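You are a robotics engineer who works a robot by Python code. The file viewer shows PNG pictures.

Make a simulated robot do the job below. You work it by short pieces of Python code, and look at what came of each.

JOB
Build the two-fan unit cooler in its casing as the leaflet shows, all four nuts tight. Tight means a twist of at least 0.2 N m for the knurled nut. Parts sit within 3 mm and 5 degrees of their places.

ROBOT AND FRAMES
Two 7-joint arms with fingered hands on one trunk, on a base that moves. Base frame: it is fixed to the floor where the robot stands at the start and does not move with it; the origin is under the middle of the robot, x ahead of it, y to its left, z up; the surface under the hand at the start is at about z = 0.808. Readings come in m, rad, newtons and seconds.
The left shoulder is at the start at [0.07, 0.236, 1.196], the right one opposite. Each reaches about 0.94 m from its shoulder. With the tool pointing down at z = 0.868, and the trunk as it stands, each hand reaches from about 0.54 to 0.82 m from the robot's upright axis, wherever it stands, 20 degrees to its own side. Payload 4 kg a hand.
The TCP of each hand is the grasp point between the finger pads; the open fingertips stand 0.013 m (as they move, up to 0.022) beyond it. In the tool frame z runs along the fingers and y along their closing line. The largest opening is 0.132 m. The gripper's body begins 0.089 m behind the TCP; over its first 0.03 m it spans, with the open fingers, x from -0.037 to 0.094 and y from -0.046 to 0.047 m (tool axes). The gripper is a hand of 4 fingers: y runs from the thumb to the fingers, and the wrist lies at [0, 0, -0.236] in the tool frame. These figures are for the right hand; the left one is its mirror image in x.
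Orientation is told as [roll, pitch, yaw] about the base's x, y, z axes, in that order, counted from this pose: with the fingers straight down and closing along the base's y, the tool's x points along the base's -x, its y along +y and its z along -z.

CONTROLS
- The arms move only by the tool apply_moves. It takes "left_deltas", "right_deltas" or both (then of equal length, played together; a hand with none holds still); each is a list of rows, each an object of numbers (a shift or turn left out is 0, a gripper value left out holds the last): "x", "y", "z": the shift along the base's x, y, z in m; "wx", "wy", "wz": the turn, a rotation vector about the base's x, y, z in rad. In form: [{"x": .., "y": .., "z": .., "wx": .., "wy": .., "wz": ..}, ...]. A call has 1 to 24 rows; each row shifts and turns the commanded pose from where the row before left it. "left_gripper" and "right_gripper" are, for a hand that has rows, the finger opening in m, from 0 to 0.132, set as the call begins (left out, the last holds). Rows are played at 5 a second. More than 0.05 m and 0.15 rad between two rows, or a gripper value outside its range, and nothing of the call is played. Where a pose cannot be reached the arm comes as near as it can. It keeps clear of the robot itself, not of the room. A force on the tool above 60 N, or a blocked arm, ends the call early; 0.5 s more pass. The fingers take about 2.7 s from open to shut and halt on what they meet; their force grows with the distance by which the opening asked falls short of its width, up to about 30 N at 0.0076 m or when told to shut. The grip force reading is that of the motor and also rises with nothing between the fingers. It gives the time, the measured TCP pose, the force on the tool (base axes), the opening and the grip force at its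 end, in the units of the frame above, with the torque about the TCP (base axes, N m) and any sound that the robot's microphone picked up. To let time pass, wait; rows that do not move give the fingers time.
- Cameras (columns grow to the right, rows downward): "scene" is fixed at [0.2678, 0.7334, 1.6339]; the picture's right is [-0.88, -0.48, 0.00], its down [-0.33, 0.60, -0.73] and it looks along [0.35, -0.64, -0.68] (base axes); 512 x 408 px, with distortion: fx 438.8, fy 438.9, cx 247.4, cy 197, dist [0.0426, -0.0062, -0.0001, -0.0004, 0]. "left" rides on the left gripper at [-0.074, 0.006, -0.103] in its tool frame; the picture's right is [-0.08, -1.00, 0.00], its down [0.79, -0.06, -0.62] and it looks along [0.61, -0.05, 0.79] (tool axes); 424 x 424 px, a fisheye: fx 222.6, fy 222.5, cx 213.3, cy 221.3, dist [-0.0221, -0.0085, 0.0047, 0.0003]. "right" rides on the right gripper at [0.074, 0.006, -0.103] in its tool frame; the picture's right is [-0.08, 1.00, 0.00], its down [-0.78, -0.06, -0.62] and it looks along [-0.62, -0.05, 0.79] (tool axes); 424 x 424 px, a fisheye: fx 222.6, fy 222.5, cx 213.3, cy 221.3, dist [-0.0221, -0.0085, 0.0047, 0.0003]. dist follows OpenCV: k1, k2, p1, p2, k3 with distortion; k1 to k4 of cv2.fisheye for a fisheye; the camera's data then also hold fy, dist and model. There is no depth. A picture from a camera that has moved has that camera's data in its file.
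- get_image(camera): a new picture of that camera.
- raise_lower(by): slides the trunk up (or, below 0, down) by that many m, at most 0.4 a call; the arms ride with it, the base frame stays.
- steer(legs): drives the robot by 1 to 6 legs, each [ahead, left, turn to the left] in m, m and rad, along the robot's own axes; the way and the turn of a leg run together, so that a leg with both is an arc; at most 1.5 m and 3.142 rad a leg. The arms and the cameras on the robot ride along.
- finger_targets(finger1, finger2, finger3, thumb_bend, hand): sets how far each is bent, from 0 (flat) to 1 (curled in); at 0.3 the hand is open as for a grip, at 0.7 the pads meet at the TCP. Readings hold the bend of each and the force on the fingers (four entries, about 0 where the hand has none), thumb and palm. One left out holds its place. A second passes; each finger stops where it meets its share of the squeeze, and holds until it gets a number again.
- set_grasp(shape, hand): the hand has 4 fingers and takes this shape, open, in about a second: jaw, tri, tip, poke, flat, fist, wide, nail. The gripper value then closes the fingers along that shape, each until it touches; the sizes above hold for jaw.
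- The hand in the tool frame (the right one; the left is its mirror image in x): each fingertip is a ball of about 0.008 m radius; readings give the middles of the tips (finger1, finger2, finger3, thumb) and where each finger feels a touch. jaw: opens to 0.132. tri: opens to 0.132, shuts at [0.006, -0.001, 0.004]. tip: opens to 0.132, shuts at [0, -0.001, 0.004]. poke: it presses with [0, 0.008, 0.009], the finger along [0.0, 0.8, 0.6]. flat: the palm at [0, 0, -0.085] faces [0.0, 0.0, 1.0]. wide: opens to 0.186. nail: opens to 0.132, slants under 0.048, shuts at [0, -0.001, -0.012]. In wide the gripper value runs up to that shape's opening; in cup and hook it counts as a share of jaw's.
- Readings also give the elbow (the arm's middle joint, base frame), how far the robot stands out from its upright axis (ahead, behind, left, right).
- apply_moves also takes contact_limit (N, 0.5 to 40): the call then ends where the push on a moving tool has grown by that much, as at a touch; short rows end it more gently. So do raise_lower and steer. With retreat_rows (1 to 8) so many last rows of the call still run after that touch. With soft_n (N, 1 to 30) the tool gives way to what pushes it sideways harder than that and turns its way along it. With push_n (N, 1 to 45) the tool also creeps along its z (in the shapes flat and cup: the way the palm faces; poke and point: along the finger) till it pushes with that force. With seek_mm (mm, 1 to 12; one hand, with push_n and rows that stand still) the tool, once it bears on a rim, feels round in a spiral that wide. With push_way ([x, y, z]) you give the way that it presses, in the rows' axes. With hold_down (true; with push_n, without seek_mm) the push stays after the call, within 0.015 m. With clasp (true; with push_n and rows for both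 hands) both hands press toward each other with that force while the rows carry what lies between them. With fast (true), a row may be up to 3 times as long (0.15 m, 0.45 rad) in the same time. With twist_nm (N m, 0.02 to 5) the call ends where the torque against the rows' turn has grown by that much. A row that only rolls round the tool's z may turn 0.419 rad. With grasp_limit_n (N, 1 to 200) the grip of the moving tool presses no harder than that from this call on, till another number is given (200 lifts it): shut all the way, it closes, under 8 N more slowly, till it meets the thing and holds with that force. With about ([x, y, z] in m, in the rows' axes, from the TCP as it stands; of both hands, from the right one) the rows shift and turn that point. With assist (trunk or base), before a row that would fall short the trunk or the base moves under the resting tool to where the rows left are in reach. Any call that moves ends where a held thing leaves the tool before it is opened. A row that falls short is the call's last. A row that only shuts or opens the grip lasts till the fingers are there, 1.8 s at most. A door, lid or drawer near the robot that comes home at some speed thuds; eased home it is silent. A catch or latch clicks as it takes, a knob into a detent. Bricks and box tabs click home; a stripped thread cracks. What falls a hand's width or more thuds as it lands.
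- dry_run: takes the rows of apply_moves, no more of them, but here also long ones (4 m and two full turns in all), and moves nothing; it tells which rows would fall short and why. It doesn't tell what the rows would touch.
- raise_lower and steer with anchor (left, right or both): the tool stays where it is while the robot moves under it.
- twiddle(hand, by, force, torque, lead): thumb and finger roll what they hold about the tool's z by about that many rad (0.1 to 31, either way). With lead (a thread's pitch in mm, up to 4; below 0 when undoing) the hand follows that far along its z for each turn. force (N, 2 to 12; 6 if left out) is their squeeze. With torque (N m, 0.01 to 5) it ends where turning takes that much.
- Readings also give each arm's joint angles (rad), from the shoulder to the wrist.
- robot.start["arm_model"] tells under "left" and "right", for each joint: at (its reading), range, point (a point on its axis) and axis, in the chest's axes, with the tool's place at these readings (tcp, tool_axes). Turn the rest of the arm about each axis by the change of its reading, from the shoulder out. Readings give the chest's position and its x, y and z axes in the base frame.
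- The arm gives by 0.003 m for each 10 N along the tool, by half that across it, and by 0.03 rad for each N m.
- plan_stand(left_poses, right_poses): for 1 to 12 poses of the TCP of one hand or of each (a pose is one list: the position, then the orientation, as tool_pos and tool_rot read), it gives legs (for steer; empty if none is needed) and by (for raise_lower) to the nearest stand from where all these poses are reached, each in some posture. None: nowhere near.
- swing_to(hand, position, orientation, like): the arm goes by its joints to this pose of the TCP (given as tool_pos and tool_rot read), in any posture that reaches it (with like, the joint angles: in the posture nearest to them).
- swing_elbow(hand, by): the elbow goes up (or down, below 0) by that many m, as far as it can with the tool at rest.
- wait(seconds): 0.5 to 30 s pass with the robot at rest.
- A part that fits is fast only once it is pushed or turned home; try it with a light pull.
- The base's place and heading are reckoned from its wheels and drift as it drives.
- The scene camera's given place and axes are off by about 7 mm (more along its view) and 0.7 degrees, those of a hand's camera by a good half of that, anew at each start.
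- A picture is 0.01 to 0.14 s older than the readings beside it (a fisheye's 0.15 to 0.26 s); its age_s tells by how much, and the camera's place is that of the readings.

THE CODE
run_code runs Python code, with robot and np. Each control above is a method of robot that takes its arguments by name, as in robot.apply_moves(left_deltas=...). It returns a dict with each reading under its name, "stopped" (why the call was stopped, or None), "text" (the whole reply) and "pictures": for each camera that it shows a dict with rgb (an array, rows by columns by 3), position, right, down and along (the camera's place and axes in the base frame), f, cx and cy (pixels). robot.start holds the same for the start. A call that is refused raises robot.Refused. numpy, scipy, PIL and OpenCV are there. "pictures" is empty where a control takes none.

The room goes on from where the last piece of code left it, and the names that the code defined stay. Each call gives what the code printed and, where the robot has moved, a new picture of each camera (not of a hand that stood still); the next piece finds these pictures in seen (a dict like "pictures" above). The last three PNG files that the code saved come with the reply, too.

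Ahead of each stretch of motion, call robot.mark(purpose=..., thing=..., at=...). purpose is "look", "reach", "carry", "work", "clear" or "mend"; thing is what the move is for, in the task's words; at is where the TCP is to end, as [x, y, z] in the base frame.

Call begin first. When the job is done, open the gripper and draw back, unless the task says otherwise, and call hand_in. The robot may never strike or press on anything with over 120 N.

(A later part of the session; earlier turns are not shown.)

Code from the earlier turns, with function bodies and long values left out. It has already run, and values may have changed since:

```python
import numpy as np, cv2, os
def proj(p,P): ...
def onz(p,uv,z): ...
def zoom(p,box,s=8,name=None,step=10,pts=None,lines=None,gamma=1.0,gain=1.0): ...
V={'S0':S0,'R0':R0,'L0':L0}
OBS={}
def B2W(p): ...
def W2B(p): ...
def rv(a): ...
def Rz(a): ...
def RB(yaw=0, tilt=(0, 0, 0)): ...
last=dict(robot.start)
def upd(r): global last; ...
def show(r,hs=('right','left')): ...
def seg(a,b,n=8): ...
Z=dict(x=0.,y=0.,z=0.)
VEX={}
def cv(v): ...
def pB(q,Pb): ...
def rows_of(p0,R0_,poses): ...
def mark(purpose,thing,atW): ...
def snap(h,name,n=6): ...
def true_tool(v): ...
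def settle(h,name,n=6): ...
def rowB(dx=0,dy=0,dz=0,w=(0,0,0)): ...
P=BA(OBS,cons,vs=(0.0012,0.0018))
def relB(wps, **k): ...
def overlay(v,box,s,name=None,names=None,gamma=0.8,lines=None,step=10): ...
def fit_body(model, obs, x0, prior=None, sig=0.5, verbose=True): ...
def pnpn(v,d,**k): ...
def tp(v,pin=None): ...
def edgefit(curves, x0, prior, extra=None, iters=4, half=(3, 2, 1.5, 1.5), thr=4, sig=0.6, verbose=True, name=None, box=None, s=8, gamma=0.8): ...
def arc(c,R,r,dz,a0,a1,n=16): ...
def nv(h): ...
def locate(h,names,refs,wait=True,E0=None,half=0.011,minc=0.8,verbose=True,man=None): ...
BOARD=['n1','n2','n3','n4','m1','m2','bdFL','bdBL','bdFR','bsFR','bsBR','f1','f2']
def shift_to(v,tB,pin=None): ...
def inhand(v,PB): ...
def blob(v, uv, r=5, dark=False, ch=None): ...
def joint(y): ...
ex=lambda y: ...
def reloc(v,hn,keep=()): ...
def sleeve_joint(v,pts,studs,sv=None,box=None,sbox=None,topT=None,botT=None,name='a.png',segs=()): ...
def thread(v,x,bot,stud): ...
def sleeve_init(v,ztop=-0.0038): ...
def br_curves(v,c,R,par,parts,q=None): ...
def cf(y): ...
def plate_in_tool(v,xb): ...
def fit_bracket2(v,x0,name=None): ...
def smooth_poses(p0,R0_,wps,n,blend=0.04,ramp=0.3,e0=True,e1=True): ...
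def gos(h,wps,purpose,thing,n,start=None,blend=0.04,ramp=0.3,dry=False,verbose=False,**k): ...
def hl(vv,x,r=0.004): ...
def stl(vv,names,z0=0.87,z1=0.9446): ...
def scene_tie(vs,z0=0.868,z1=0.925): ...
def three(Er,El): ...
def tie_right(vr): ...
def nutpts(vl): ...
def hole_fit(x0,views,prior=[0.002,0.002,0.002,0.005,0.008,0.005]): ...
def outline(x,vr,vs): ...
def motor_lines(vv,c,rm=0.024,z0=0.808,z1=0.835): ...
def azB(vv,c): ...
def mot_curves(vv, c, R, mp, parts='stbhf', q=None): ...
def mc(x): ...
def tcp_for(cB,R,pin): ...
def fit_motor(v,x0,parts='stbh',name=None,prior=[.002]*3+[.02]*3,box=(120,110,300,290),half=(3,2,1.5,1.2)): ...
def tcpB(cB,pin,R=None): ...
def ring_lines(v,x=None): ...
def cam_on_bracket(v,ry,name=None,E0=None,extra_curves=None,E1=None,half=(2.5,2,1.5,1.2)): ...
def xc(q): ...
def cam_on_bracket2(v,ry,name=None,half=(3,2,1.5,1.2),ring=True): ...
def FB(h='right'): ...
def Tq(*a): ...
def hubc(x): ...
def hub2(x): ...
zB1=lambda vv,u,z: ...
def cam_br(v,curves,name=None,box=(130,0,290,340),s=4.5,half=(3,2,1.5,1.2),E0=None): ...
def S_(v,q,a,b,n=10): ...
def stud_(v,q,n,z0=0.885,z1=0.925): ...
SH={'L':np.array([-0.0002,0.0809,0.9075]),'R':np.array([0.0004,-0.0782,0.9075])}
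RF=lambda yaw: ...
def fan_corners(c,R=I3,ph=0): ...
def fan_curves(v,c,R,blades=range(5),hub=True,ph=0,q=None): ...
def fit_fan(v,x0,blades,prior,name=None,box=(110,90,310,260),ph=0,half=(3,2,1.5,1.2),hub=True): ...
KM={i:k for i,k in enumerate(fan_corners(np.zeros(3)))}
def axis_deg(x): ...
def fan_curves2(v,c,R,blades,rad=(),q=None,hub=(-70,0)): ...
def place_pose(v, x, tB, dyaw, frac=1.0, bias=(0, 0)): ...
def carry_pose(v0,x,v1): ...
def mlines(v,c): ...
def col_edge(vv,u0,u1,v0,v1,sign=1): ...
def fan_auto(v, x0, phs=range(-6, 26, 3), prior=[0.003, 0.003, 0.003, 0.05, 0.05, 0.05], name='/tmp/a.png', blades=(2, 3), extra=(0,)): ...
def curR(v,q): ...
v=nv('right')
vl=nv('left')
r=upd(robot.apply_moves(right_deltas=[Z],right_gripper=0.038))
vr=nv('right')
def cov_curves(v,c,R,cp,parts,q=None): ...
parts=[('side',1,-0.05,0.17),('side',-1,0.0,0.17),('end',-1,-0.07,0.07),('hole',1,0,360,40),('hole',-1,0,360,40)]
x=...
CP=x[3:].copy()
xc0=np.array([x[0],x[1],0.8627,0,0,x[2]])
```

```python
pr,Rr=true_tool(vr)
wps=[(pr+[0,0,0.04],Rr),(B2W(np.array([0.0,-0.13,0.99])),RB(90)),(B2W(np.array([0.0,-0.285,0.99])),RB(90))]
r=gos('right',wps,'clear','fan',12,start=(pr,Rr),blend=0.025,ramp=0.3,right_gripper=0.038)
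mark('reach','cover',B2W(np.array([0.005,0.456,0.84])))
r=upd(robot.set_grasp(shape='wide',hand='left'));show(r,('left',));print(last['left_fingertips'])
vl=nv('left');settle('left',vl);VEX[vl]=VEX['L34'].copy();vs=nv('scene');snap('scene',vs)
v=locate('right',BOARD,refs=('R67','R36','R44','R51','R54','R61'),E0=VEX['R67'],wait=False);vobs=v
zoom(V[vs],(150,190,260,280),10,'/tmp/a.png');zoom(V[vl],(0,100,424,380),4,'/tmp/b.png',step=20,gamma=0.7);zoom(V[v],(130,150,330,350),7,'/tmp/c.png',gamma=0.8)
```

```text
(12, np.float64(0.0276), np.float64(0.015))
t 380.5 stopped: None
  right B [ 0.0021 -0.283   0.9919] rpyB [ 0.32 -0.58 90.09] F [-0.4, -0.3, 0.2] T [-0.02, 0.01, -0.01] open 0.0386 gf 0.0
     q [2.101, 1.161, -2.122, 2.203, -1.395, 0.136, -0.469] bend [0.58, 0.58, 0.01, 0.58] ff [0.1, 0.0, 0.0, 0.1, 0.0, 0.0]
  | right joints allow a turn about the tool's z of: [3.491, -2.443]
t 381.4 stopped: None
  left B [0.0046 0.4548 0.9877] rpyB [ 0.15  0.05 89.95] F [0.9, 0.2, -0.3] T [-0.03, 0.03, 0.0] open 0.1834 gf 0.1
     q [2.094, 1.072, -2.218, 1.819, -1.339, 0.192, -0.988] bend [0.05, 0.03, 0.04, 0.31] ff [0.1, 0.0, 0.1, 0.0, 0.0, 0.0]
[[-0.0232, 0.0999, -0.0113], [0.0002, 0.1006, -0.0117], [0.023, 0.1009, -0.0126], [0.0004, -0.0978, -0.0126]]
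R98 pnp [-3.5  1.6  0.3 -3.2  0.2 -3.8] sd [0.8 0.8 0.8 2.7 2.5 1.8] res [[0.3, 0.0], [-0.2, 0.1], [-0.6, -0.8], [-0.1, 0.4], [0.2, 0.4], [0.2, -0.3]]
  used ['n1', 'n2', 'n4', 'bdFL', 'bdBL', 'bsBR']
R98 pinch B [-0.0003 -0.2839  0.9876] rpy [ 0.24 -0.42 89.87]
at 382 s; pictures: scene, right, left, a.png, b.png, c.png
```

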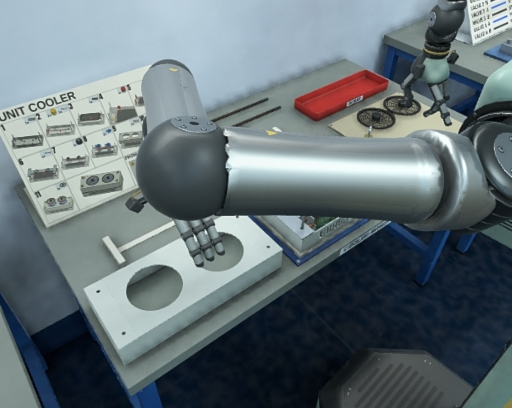

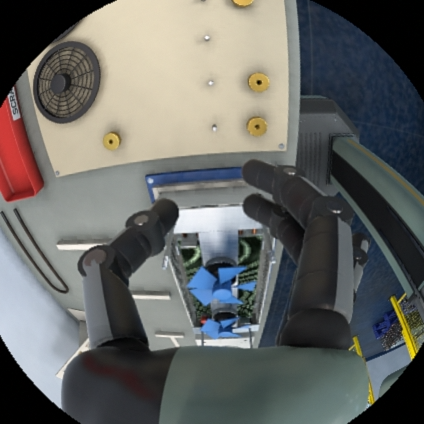

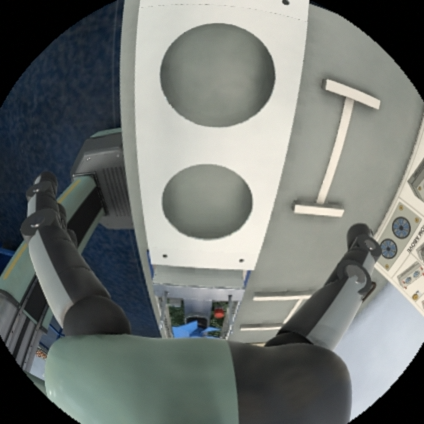

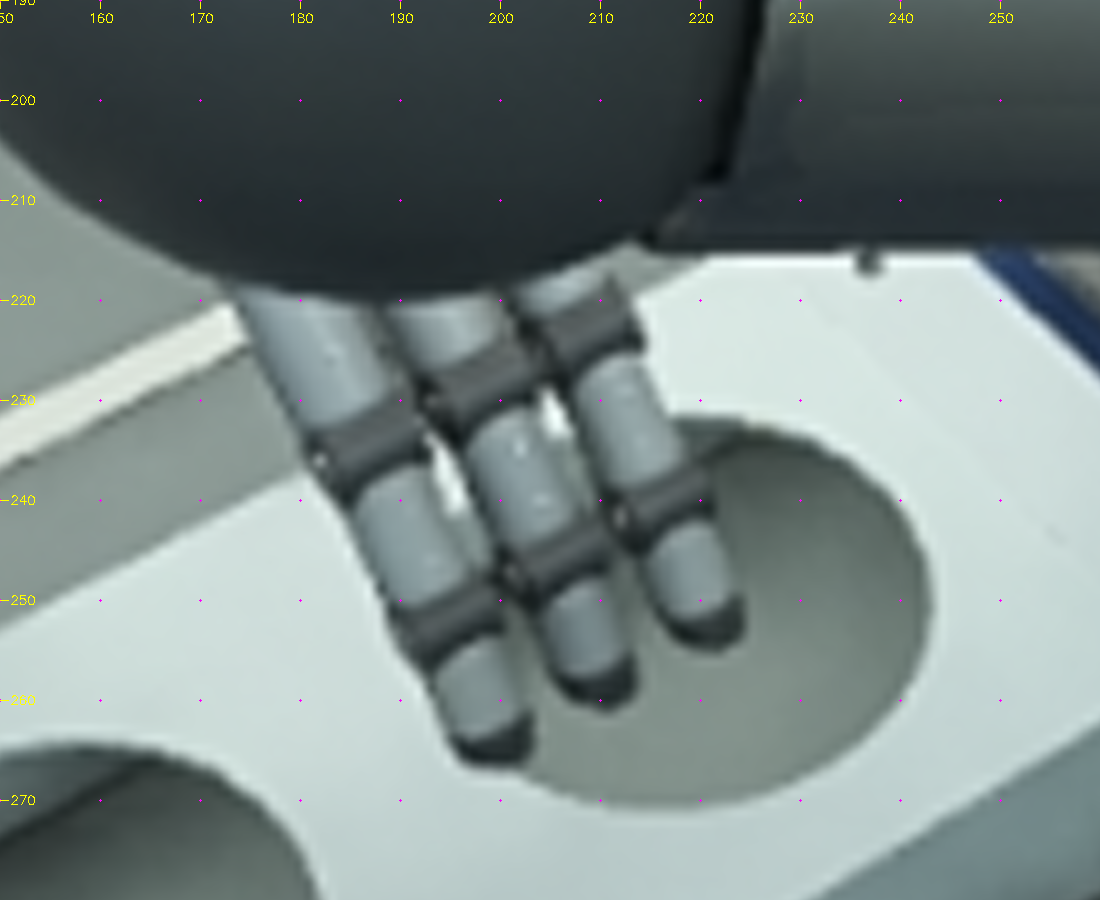

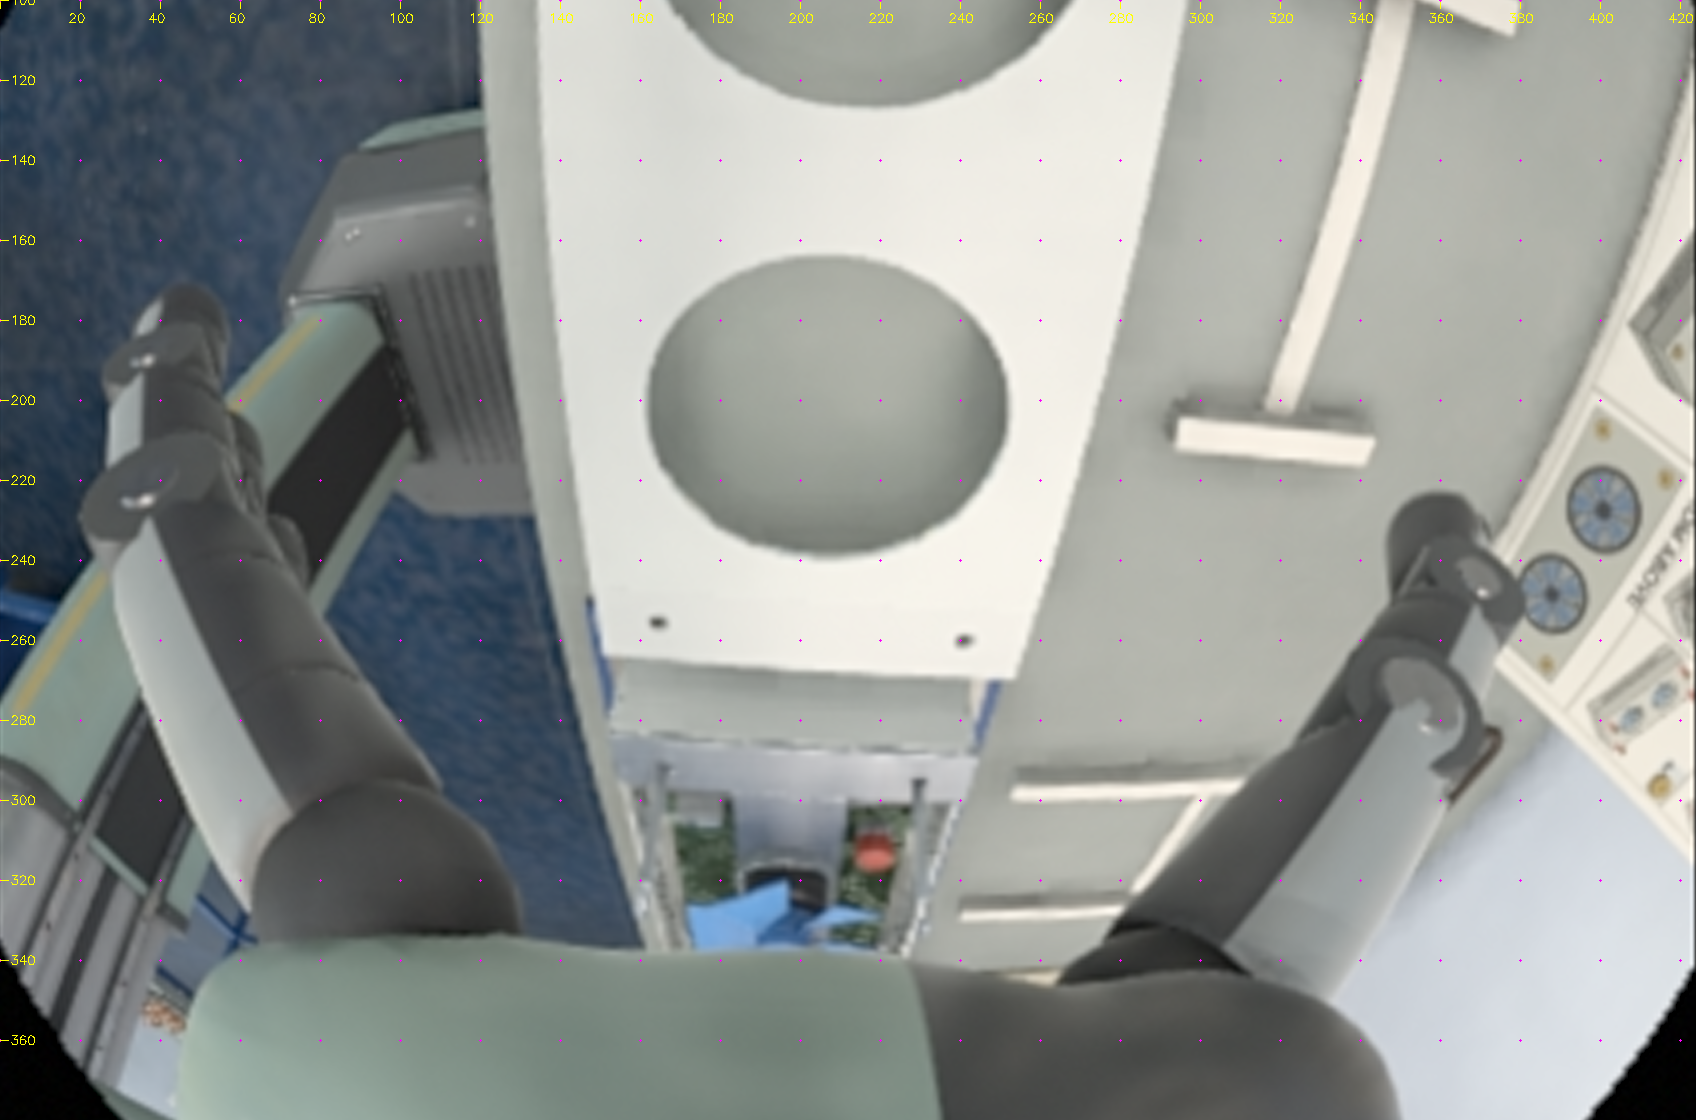

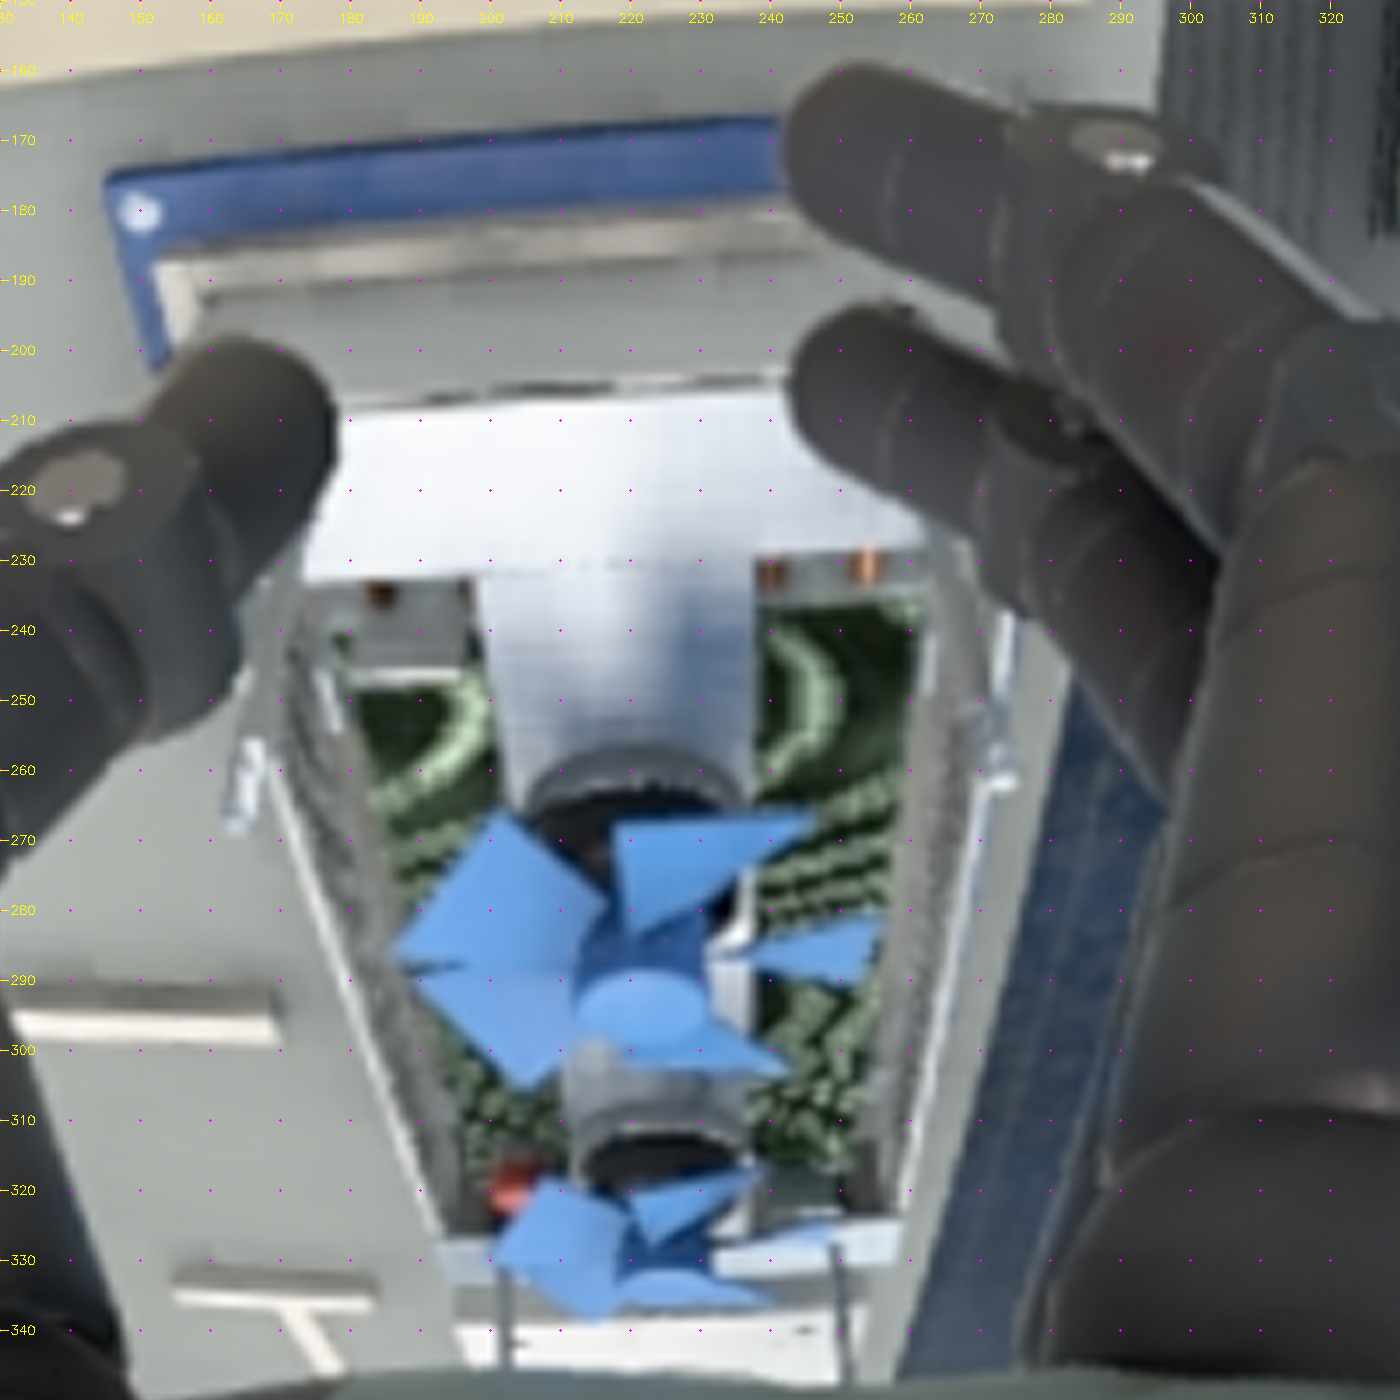

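```python
def tool_ray(vv,uv,x):
    q=cv(vv);p,R=true_tool(vv);X=np.ravel(onz(q,uv,0.5));d=R.T@(X-q['position']);o=R.T@(q['position']-p)
    if (X-q['position'])@q['along']<0: d=-d
    return o+d*(x-o[0])/d[0]
for nm,uv,x_ in[('f PIP',(35,225),-0.0325),('f DIP',(36,190),-0.0315),('t PIP',(354,277),-0.0115),('t DIP',(370.5,248),-0.0105)]:
    print(nm,tool_ray(vl,uv,x_).round(4))
# calibrate on a jaw picture
for nm,uv,x_ in[('f PIP',(88,203),-0.0325),('f DIP',(132,170),-0.0315),('t PIP',(332,260),-0.0115),('t DIP',(296,221),-0.0105)]:
    print('jaw',nm,tool_ray('L29',uv,x_).round(4))
print(V['L29']['tips'])
o=dict(OBS[v]);o['stBR']=(163.6,267.6);o['stFR']=(273.1,261.3);pnpn(v,o,E0=VEX[v].copy())
# fans
for nm,c,pts in[('R',SH['R'],[(246.3,266.3),(217.5,267.8),(202,265.5),(186,287),(187.5,289.3),(205.3,305.8),(243.3,303),(255.5,280.7),(254,291)]),('L',SH['L'],[(239,316),(219,321.3),(208,318),(199.7,330),(215,339),(240.7,335.8),(249,324.5)])]:
    best=None
    for ph in range(0,72,3):
        x0=np.r_[c[:2],0.917,0,0,np.radians(ph)];K=pB(cv(v),fan_corners(x0[:3],rv(x0[3:])));D=np.linalg.norm(K[None]-np.array(pts)[:,None],axis=2);e=D.min(1).sum()
        if best is None or e<best[0]: best=(e,x0,D.argmin(1))
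    print(nm,best[0].round(1),best[2]);x=fit_body(KM,[(v,int(k),u) for k,u in zip(best[2],pts)],best[1],prior=[.003,.002,.003,.1,.1,.1]);print('lean',axis_deg(x))
```

```text
f PIP [-0.0325  0.0664 -0.0605]
f DIP [-0.0315  0.0885 -0.0336]
t PIP [-0.0115 -0.0663 -0.0594]
t DIP [-0.0105 -0.0913 -0.0391]
jaw f PIP [-0.0325  0.0482 -0.0449]
jaw f DIP [-0.0315  0.0393 -0.0132]
jaw t PIP [-0.0115 -0.0578 -0.0485]
jaw t DIP [-0.0105 -0.0477 -0.0187]
[[-0.023, 0.0244, 0.0052], [-0.0006, 0.0242, 0.0059], [0.0229, 0.0246, 0.004], [-0.0008, -0.0438, 0.0043]]
R98 pnp [-3.9  1.4 -0.1 -2.7 -0.6 -4.3] sd [0.7 0.7 0.5 2.5 2.  1.7] res [[0.3, 0.1], [-0.2, 0.2], [-0.7, -0.6], [-0.1, 0.5], [0.2, 0.5], [0.2, -0.2], [-0.1, -0.2], [0.2, -0.1]]
R 8.5 [5 6 7 8 9 0 2 4 3]
pos [ 0.     -0.0796  0.919 ] deg [ 0.91 -0.45 51.61] sd mm [0.3 1.4 1. ] deg [0.6  0.61 0.46] 
 res [[-0.0, 0.4], [0.2, 0.1], [-0.7, 0.0], [0.1, -0.6], [1.1, 0.1], [0.1, 0.3], [0.0, 0.1], [0.3, -0.0], [-1.8, -0.3]]
lean [ 0.98 -0.01]
L 8.4 [5 6 7 8 0 2 4]
pos [0.0014 0.082  0.9177] deg [-0.66 -0.4  58.  ] sd mm [0.5 1.9 1. ] deg [0.83 0.84 0.76] 
 res [[1.1, 0.4], [0.1, -0.6], [-0.1, 0.1], [-0.8, 0.3], [-0.2, -0.1], [1.6, -0.2], [-1.0, -0.1]]
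lean [-0.37 -0.64]
at 382 s; pictures: none, as the robot has not moved
```

```python
RC=RB(180)@rv(np.radians([-1,0,0]))
PC=np.array([0,-0.0025,0.002])   # middle of the cover's top in the tool
gC=tcpB(xc0[:3],PC,RC)
pl,Rl=true_tool(vl)
wps=[(gC[0]+[0,0,0.05],RB(180)),(gC[0]+[0,0,0.018],RC)]
rows=gos('left',wps,None,None,16,start=(pl,Rl),blend=0.02,ramp=0.25,dry=True)
print(max(np.linalg.norm([r_['wx'],r_['wy'],r_['wz']]) for r_ in rows))
# reach along the whole carry
ch=[tcpB([0.005,0.456,1.02],PC,RC),tcpB([0,0,1.02],PC,RC),tcpB([0,0,0.922],PC,RC)]
ps=[(gC[0]+[0,0,0.05],RB(180)),gC]+ch
print(robot.dry_run(left_deltas=rows_of(pl,Rl,ps))['text'])
```

```text
(16, np.float64(0.018), np.float64(0.128))
every row is in reach
left fingertips at the last pose, as now bent (base frame): [[0.61, 0.183, 0.896], [0.631, 0.174, 0.895], [0.652, 0.164, 0.896], [0.716, 0.36, 0.896]]
0.1276565212899782
every row is in reach
left fingertips at the last pose, as now bent (base frame): [[0.417, -0.23, 0.937], [0.439, -0.239, 0.937], [0.459, -0.25, 0.938], [0.523, -0.053, 0.937]]
at 382 s; pictures: scene
```

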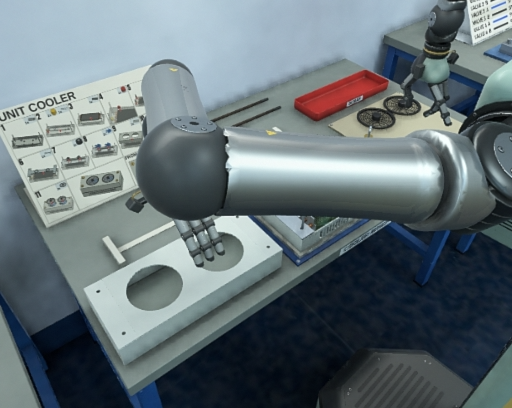

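```python
mark('reach','cover',gC[0])
r=upd(robot.set_grasp(shape='jaw',hand='left'))
r=gos('left',wps,None,None,16,start=(pl,Rl),blend=0.02,ramp=0.25,left_gripper=0.066)
vl=nv('left');settle('left',vl);VEX[vl]=VEX['L34'].copy();print(last['left_fingertips'])
parts=[('side',1,-0.06,0.06),('side',-1,-0.06,0.06),('hole',1,0,360,60),('hole',-1,0,360,60)]
zoom(V[vl],(0,0,424,360),4,'/tmp/a.png',step=20,lines=[c[1] for c in cov_curves(vl,xc0[:3],rv(xc0[3:]),CP,parts)],gamma=0.9)
```

```text
(16, np.float64(0.018), np.float64(0.128))
t 386.5 stopped: None
  left B [0.0036 0.4553 0.8837] rpyB [  0.62  -0.03 179.93] F [-0.3, -0.3, -0.3] T [-0.01, -0.01, -0.05] open 0.0661 gf 0.1
     q [1.768, 1.07, -2.131, 1.735, -1.166, 0.038, 0.536] bend [0.5, 0.5, 0.5, 0.5] ff [0.0, 0.1, 0.0, 0.0, 0.0, 0.0]
  | left joints allow a turn about the tool's z of: [3.491, -2.443]
[[-0.0231, 0.041, 0.0051], [0.0006, 0.0412, 0.0054], [0.0223, 0.0408, 0.0047], [-0.0008, -0.0439, 0.0027]]
at 387 s; pictures: scene, left, a.png
```

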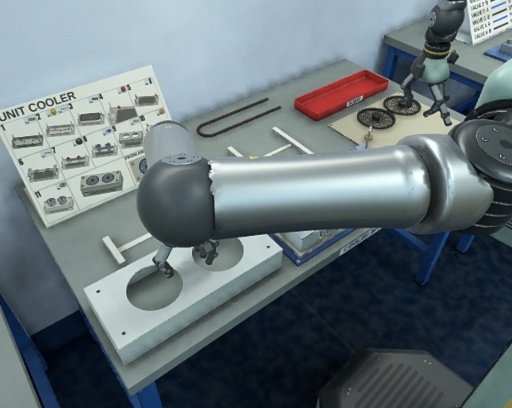

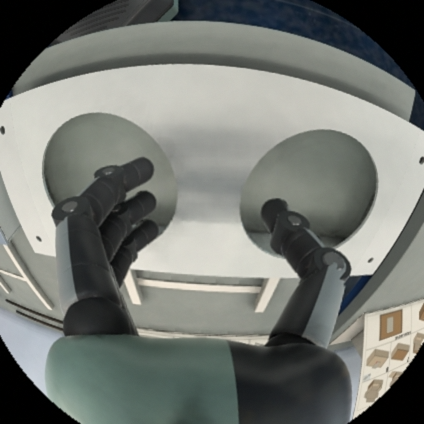

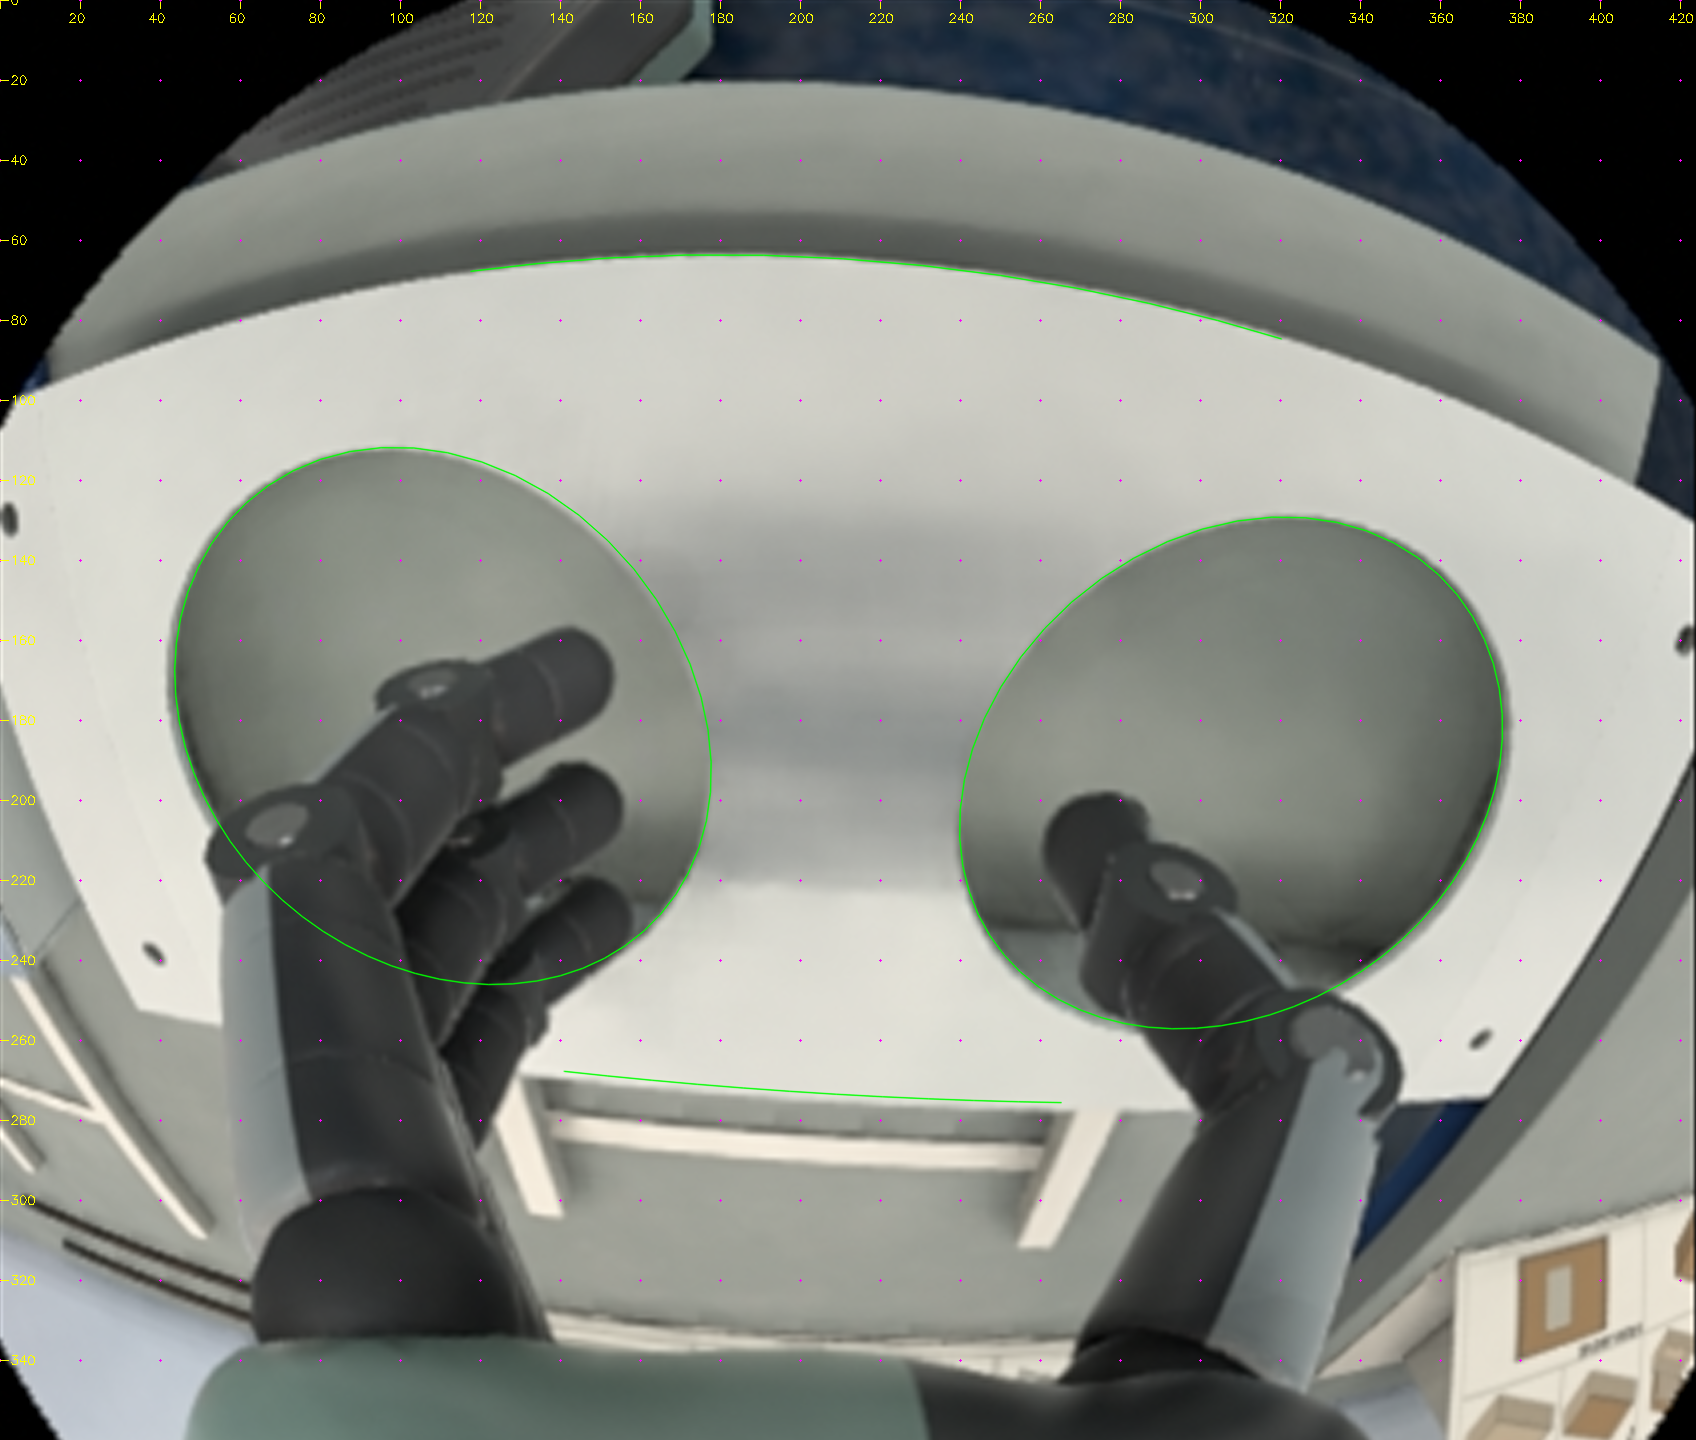

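```python
CPARTS=[('side',-1,-0.14,0.14),('side',-1,-0.07,0.07),('side',1,-0.05,0.08),('hole',1,100,300,30),('hole',-1,60,280,30),('hole',1,50,100,8)]
def fit_cover(v,x0,name=None,half=(4,3,2,1.5,1.2),prior=[.003]*3+[.03]*3):
    x=edgefit(lambda x:cov_curves(v,x[:3],rv(x[3:]),CP,CPARTS),x0,prior,half=half,iters=len(half),name=name,box={v:(0,40,424,300)},s=4,gamma=0.9)
    print('cover',x[:3].round(4),np.degrees(x[3:]).round(2),'in tool',inhand(v,x[:3]).round(4));return x
xc=fit_cover(vl,xc0,'/tmp/a.png');tp(vl,PC)
d=shift_to(vl,xc[:3],PC);print(d)
```

```text
x [  5.  455.8 864.4  -8.3  -7.2   2.9] sd [0.1 0.1 0.1 1.9 2.8 1. ]
 per curve (n,mean,rms) [(12, 0.13, 0.21), (12, 0.17, 0.24), (11, 0.24, 0.48), (29, 0.22, 0.52), (30, 0.13, 0.26), (8, -0.54, 0.58)]
cover [0.005  0.4558 0.8644] [-0.48 -0.41  0.17] in tool [ 0.0011 -0.0005  0.0198]
L36 pinch B [0.0038 0.458  0.8822] rpy [   0.53   -0.05 -179.93]
[ 0.0011 -0.0022 -0.0177]
at 387 s; pictures: a.png
```

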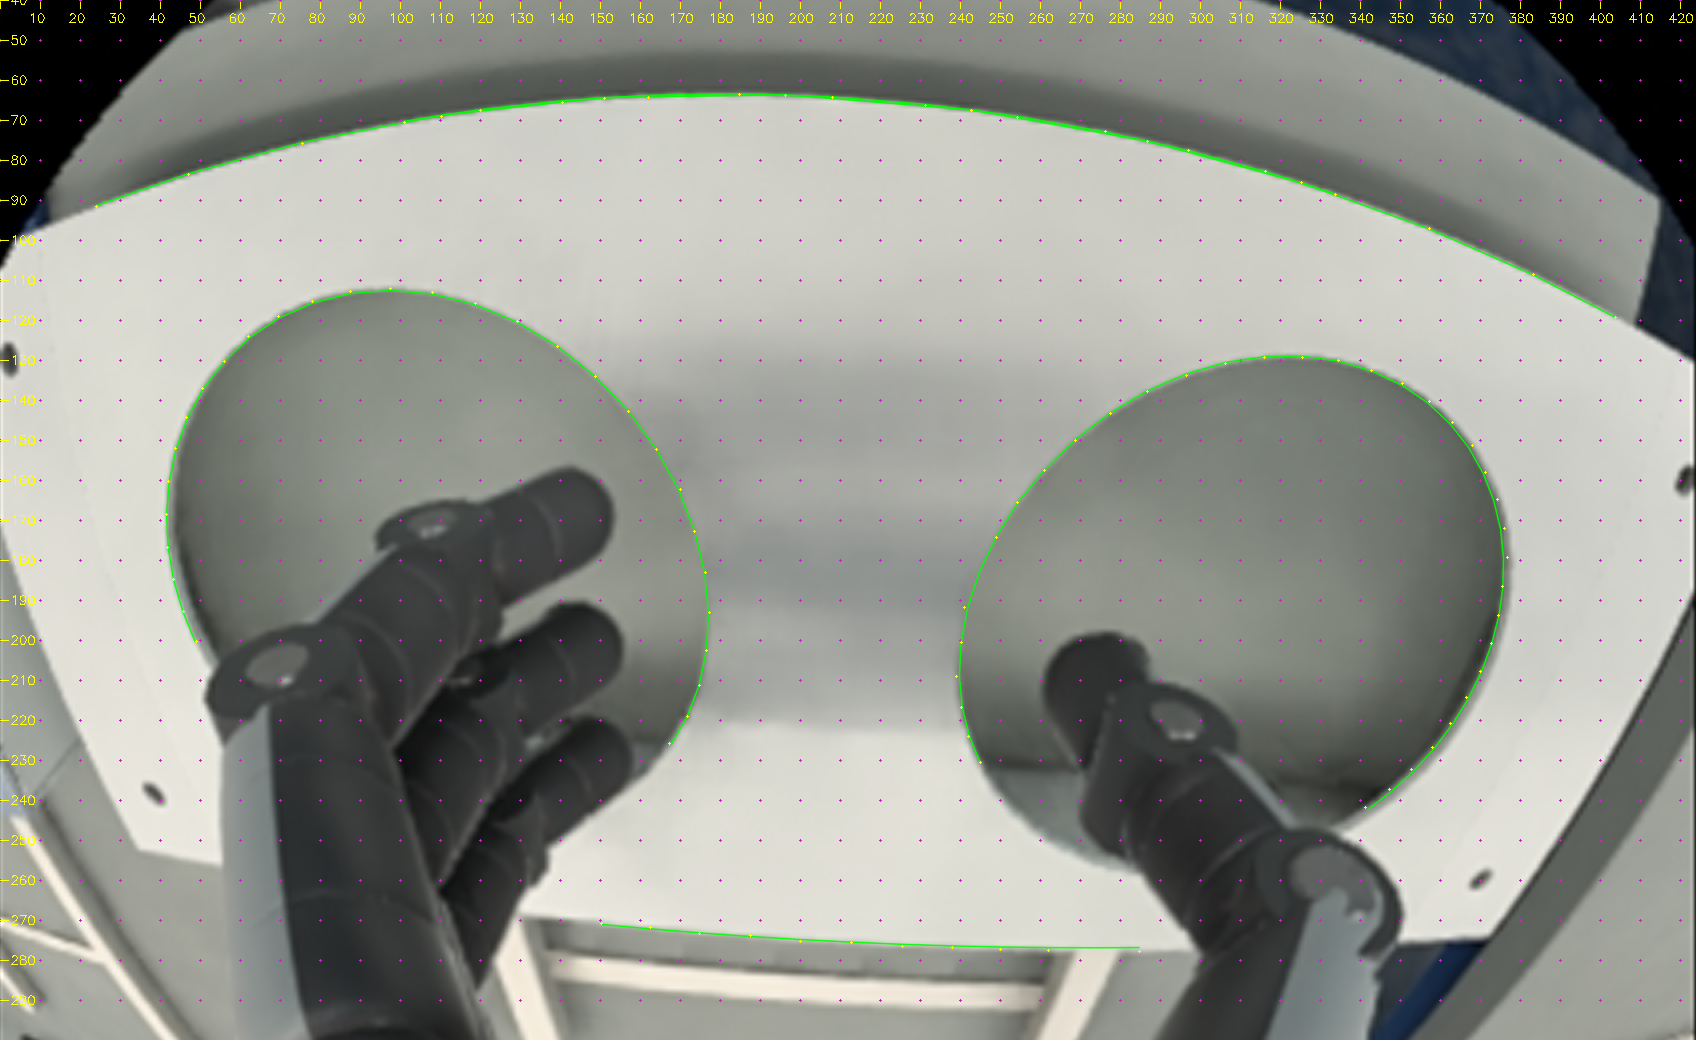

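```python
rows=relB([[0.0011,-0.002,-0.007],[0.0011,-0.002,-0.0184]],n=6,blend=0.001)
r=upd(robot.apply_moves(left_deltas=rows,contact_limit=2.5));show(r,('left',))
vl0=vl;vl=nv('left');settle('left',vl);VEX[vl]=VEX[vl0].copy();print(last['left_fingertips'])
xc=fit_cover(vl,xc,'/tmp/a.png');tp(vl,PC)
```

```text
t 388.5 stopped: None
  left B [0.0054 0.4518 0.864 ] rpyB [  0.69  -0.02 179.8 ] F [0.4, -0.1, 0.2] T [-0.02, 0.01, -0.01] open 0.0661 gf 0.1
     q [1.724, 1.052, -2.133, 1.712, -1.129, 0.024, 0.536] bend [0.5, 0.5, 0.5, 0.5] ff [0.1, 0.1, 0.1, 0.1, 0.0, 0.1]
  | left joints allow a turn about the tool's z of: [3.491, -2.443]
[[-0.0231, 0.041, 0.0051], [0.0006, 0.0412, 0.0054], [0.0223, 0.0408, 0.0047], [-0.0008, -0.0439, 0.0027]]
x [  5.6 454.9 863.6   3.7  -5.8   1.9] sd [0.1 0.1 0.1 1.7 2.3 0.9]
 per curve (n,mean,rms) [(12, 0.34, 0.45), (12, 0.48, 0.49), (12, -0.11, 0.43), (29, 0.33, 0.39), (30, 0.42, 0.47), (8, 0.16, 0.2)]
cover [0.0056 0.4549 0.8636] [ 0.21 -0.33  0.11] in tool [-0.0001 -0.003   0.0009]
L37 pinch B [0.0057 0.4543 0.8625] rpy [  0.58  -0.01 179.96]
at 389 s; pictures: scene, left, a.png
```

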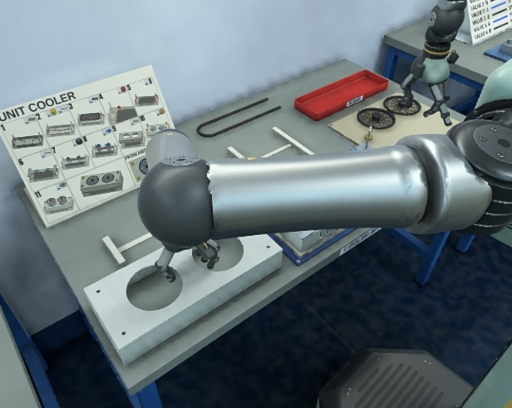

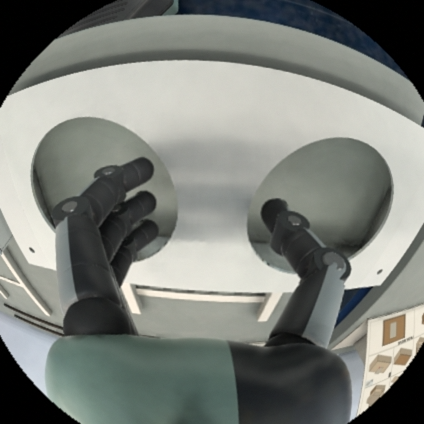

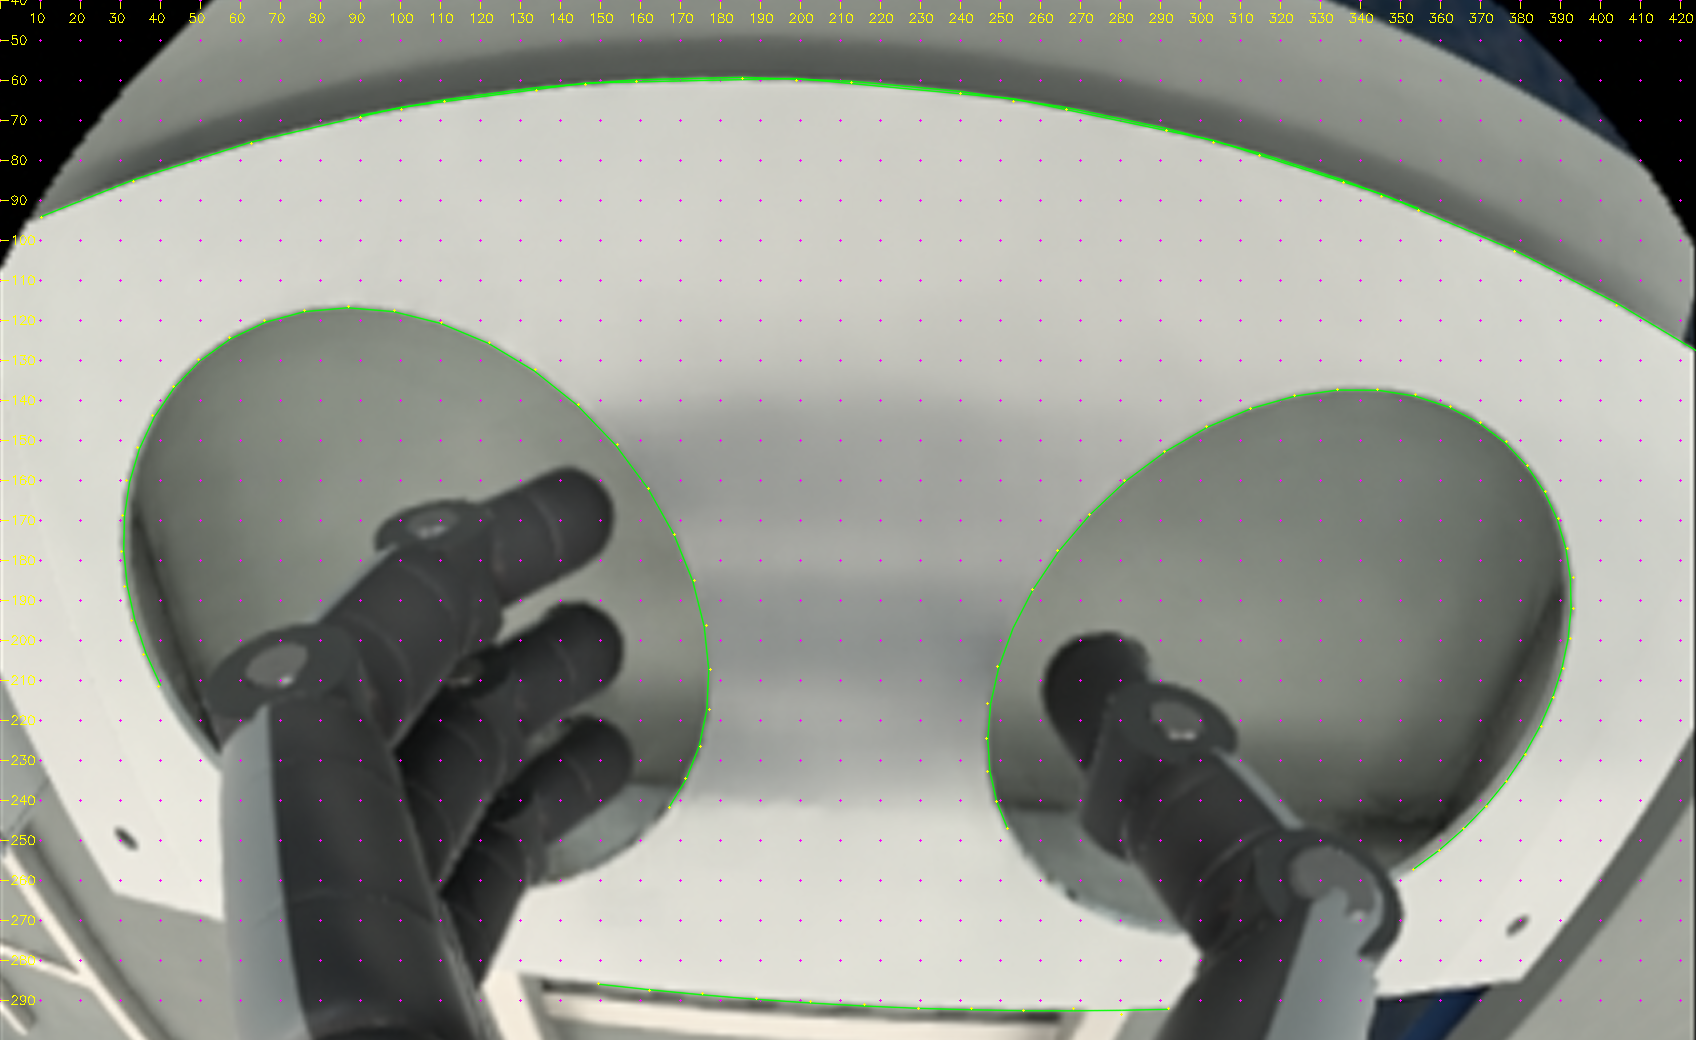

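```python
r=upd(robot.apply_moves(left_deltas=[Z]*6,left_gripper=0.0,grasp_limit_n=13));show(r,('left',))
vl0=vl;vl=nv('left');settle('left',vl);show(last,('left',));VEX[vl]=VEX[vl0].copy();print(last['left_fingertips'])
CPARTS=[('side',-1,-0.13,0.13),('side',-1,-0.07,0.07),('side',1,-0.04,0.07),('hole',1,100,245,26),('hole',1,295,330,8),('hole',-1,135,275,26)]
xc=fit_cover(vl,xc,'/tmp/a.png');tp(vl,PC)
```

```text
t 391.6 stopped: None
  left B [0.0053 0.4536 0.8631] rpyB [  0.55   0.01 179.93] F [-0.9, -0.4, 0.3] T [0.01, -0.01, 0.05] open 0.0394 gf 9.0
     q [1.721, 1.052, -2.133, 1.71, -1.126, 0.023, 0.534] bend [0.57, 0.6, 0.57, 0.58] ff [3.4, 3.0, 3.2, 0.0, 8.7, 0.1]
  | left_mean force: [-0.39, -0.36, 0.0] | left_touch: [[-0.0258, 0.0236, 0.0035], [0.0004, 0.0185, 0.0039], [0.0262, 0.0249, 0.0027], [0.0006, -0.0228, 0.0014]] | right_mean force: [0.03, -0.11, 0.01] | left joints allow a turn about the tool's z of: [3.491, -2.443]
t 392.1 stopped: None
  left B [0.0053 0.4535 0.8631] rpyB [  0.55   0.01 179.91] F [-1.3, -1.5, -0.2] T [0.02, 0.0, 0.02] open 0.0392 gf 9.1
     q [1.721, 1.052, -2.133, 1.71, -1.126, 0.023, 0.534] bend [0.57, 0.6, 0.57, 0.58] ff [3.4, 3.2, 3.3, 0.1, 8.7, 0.0]
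  | left_mean force: [-0.7, -0.17, 0.12] | left_touch: [[-0.026, 0.0243, 0.0029], [0.0, 0.018, 0.003], [0.0261, 0.0252, 0.0034], [0.0012, -0.0232, 0.0026]] | right_mean force: [-0.34, -0.48, -0.36]
[[-0.0233, 0.0291, 0.0055], [-0.0001, 0.0243, 0.0053], [0.0229, 0.0302, 0.0046], [0.0003, -0.0303, 0.0033]]
x [  5.1 456.3 864.7   3.  -30.4   3.8] sd [0.1 0.2 0.1 2.2 2.2 0.8]
 per curve (n,mean,rms) [(12, 0.34, 0.35), (12, 0.34, 0.36), (10, 0.11, 0.27), (26, 0.25, 0.37), (7, -0.56, 0.64), (26, 0.24, 0.44)]
cover [0.0051 0.4563 0.8647] [ 0.17 -1.74  0.22] in tool [-0.0004 -0.0026 -0.0013]
L38 pinch B [0.0054 0.4562 0.8614] rpy [   0.43   -0.02 -179.93]
at 392 s; pictures: scene, left, a.png
```

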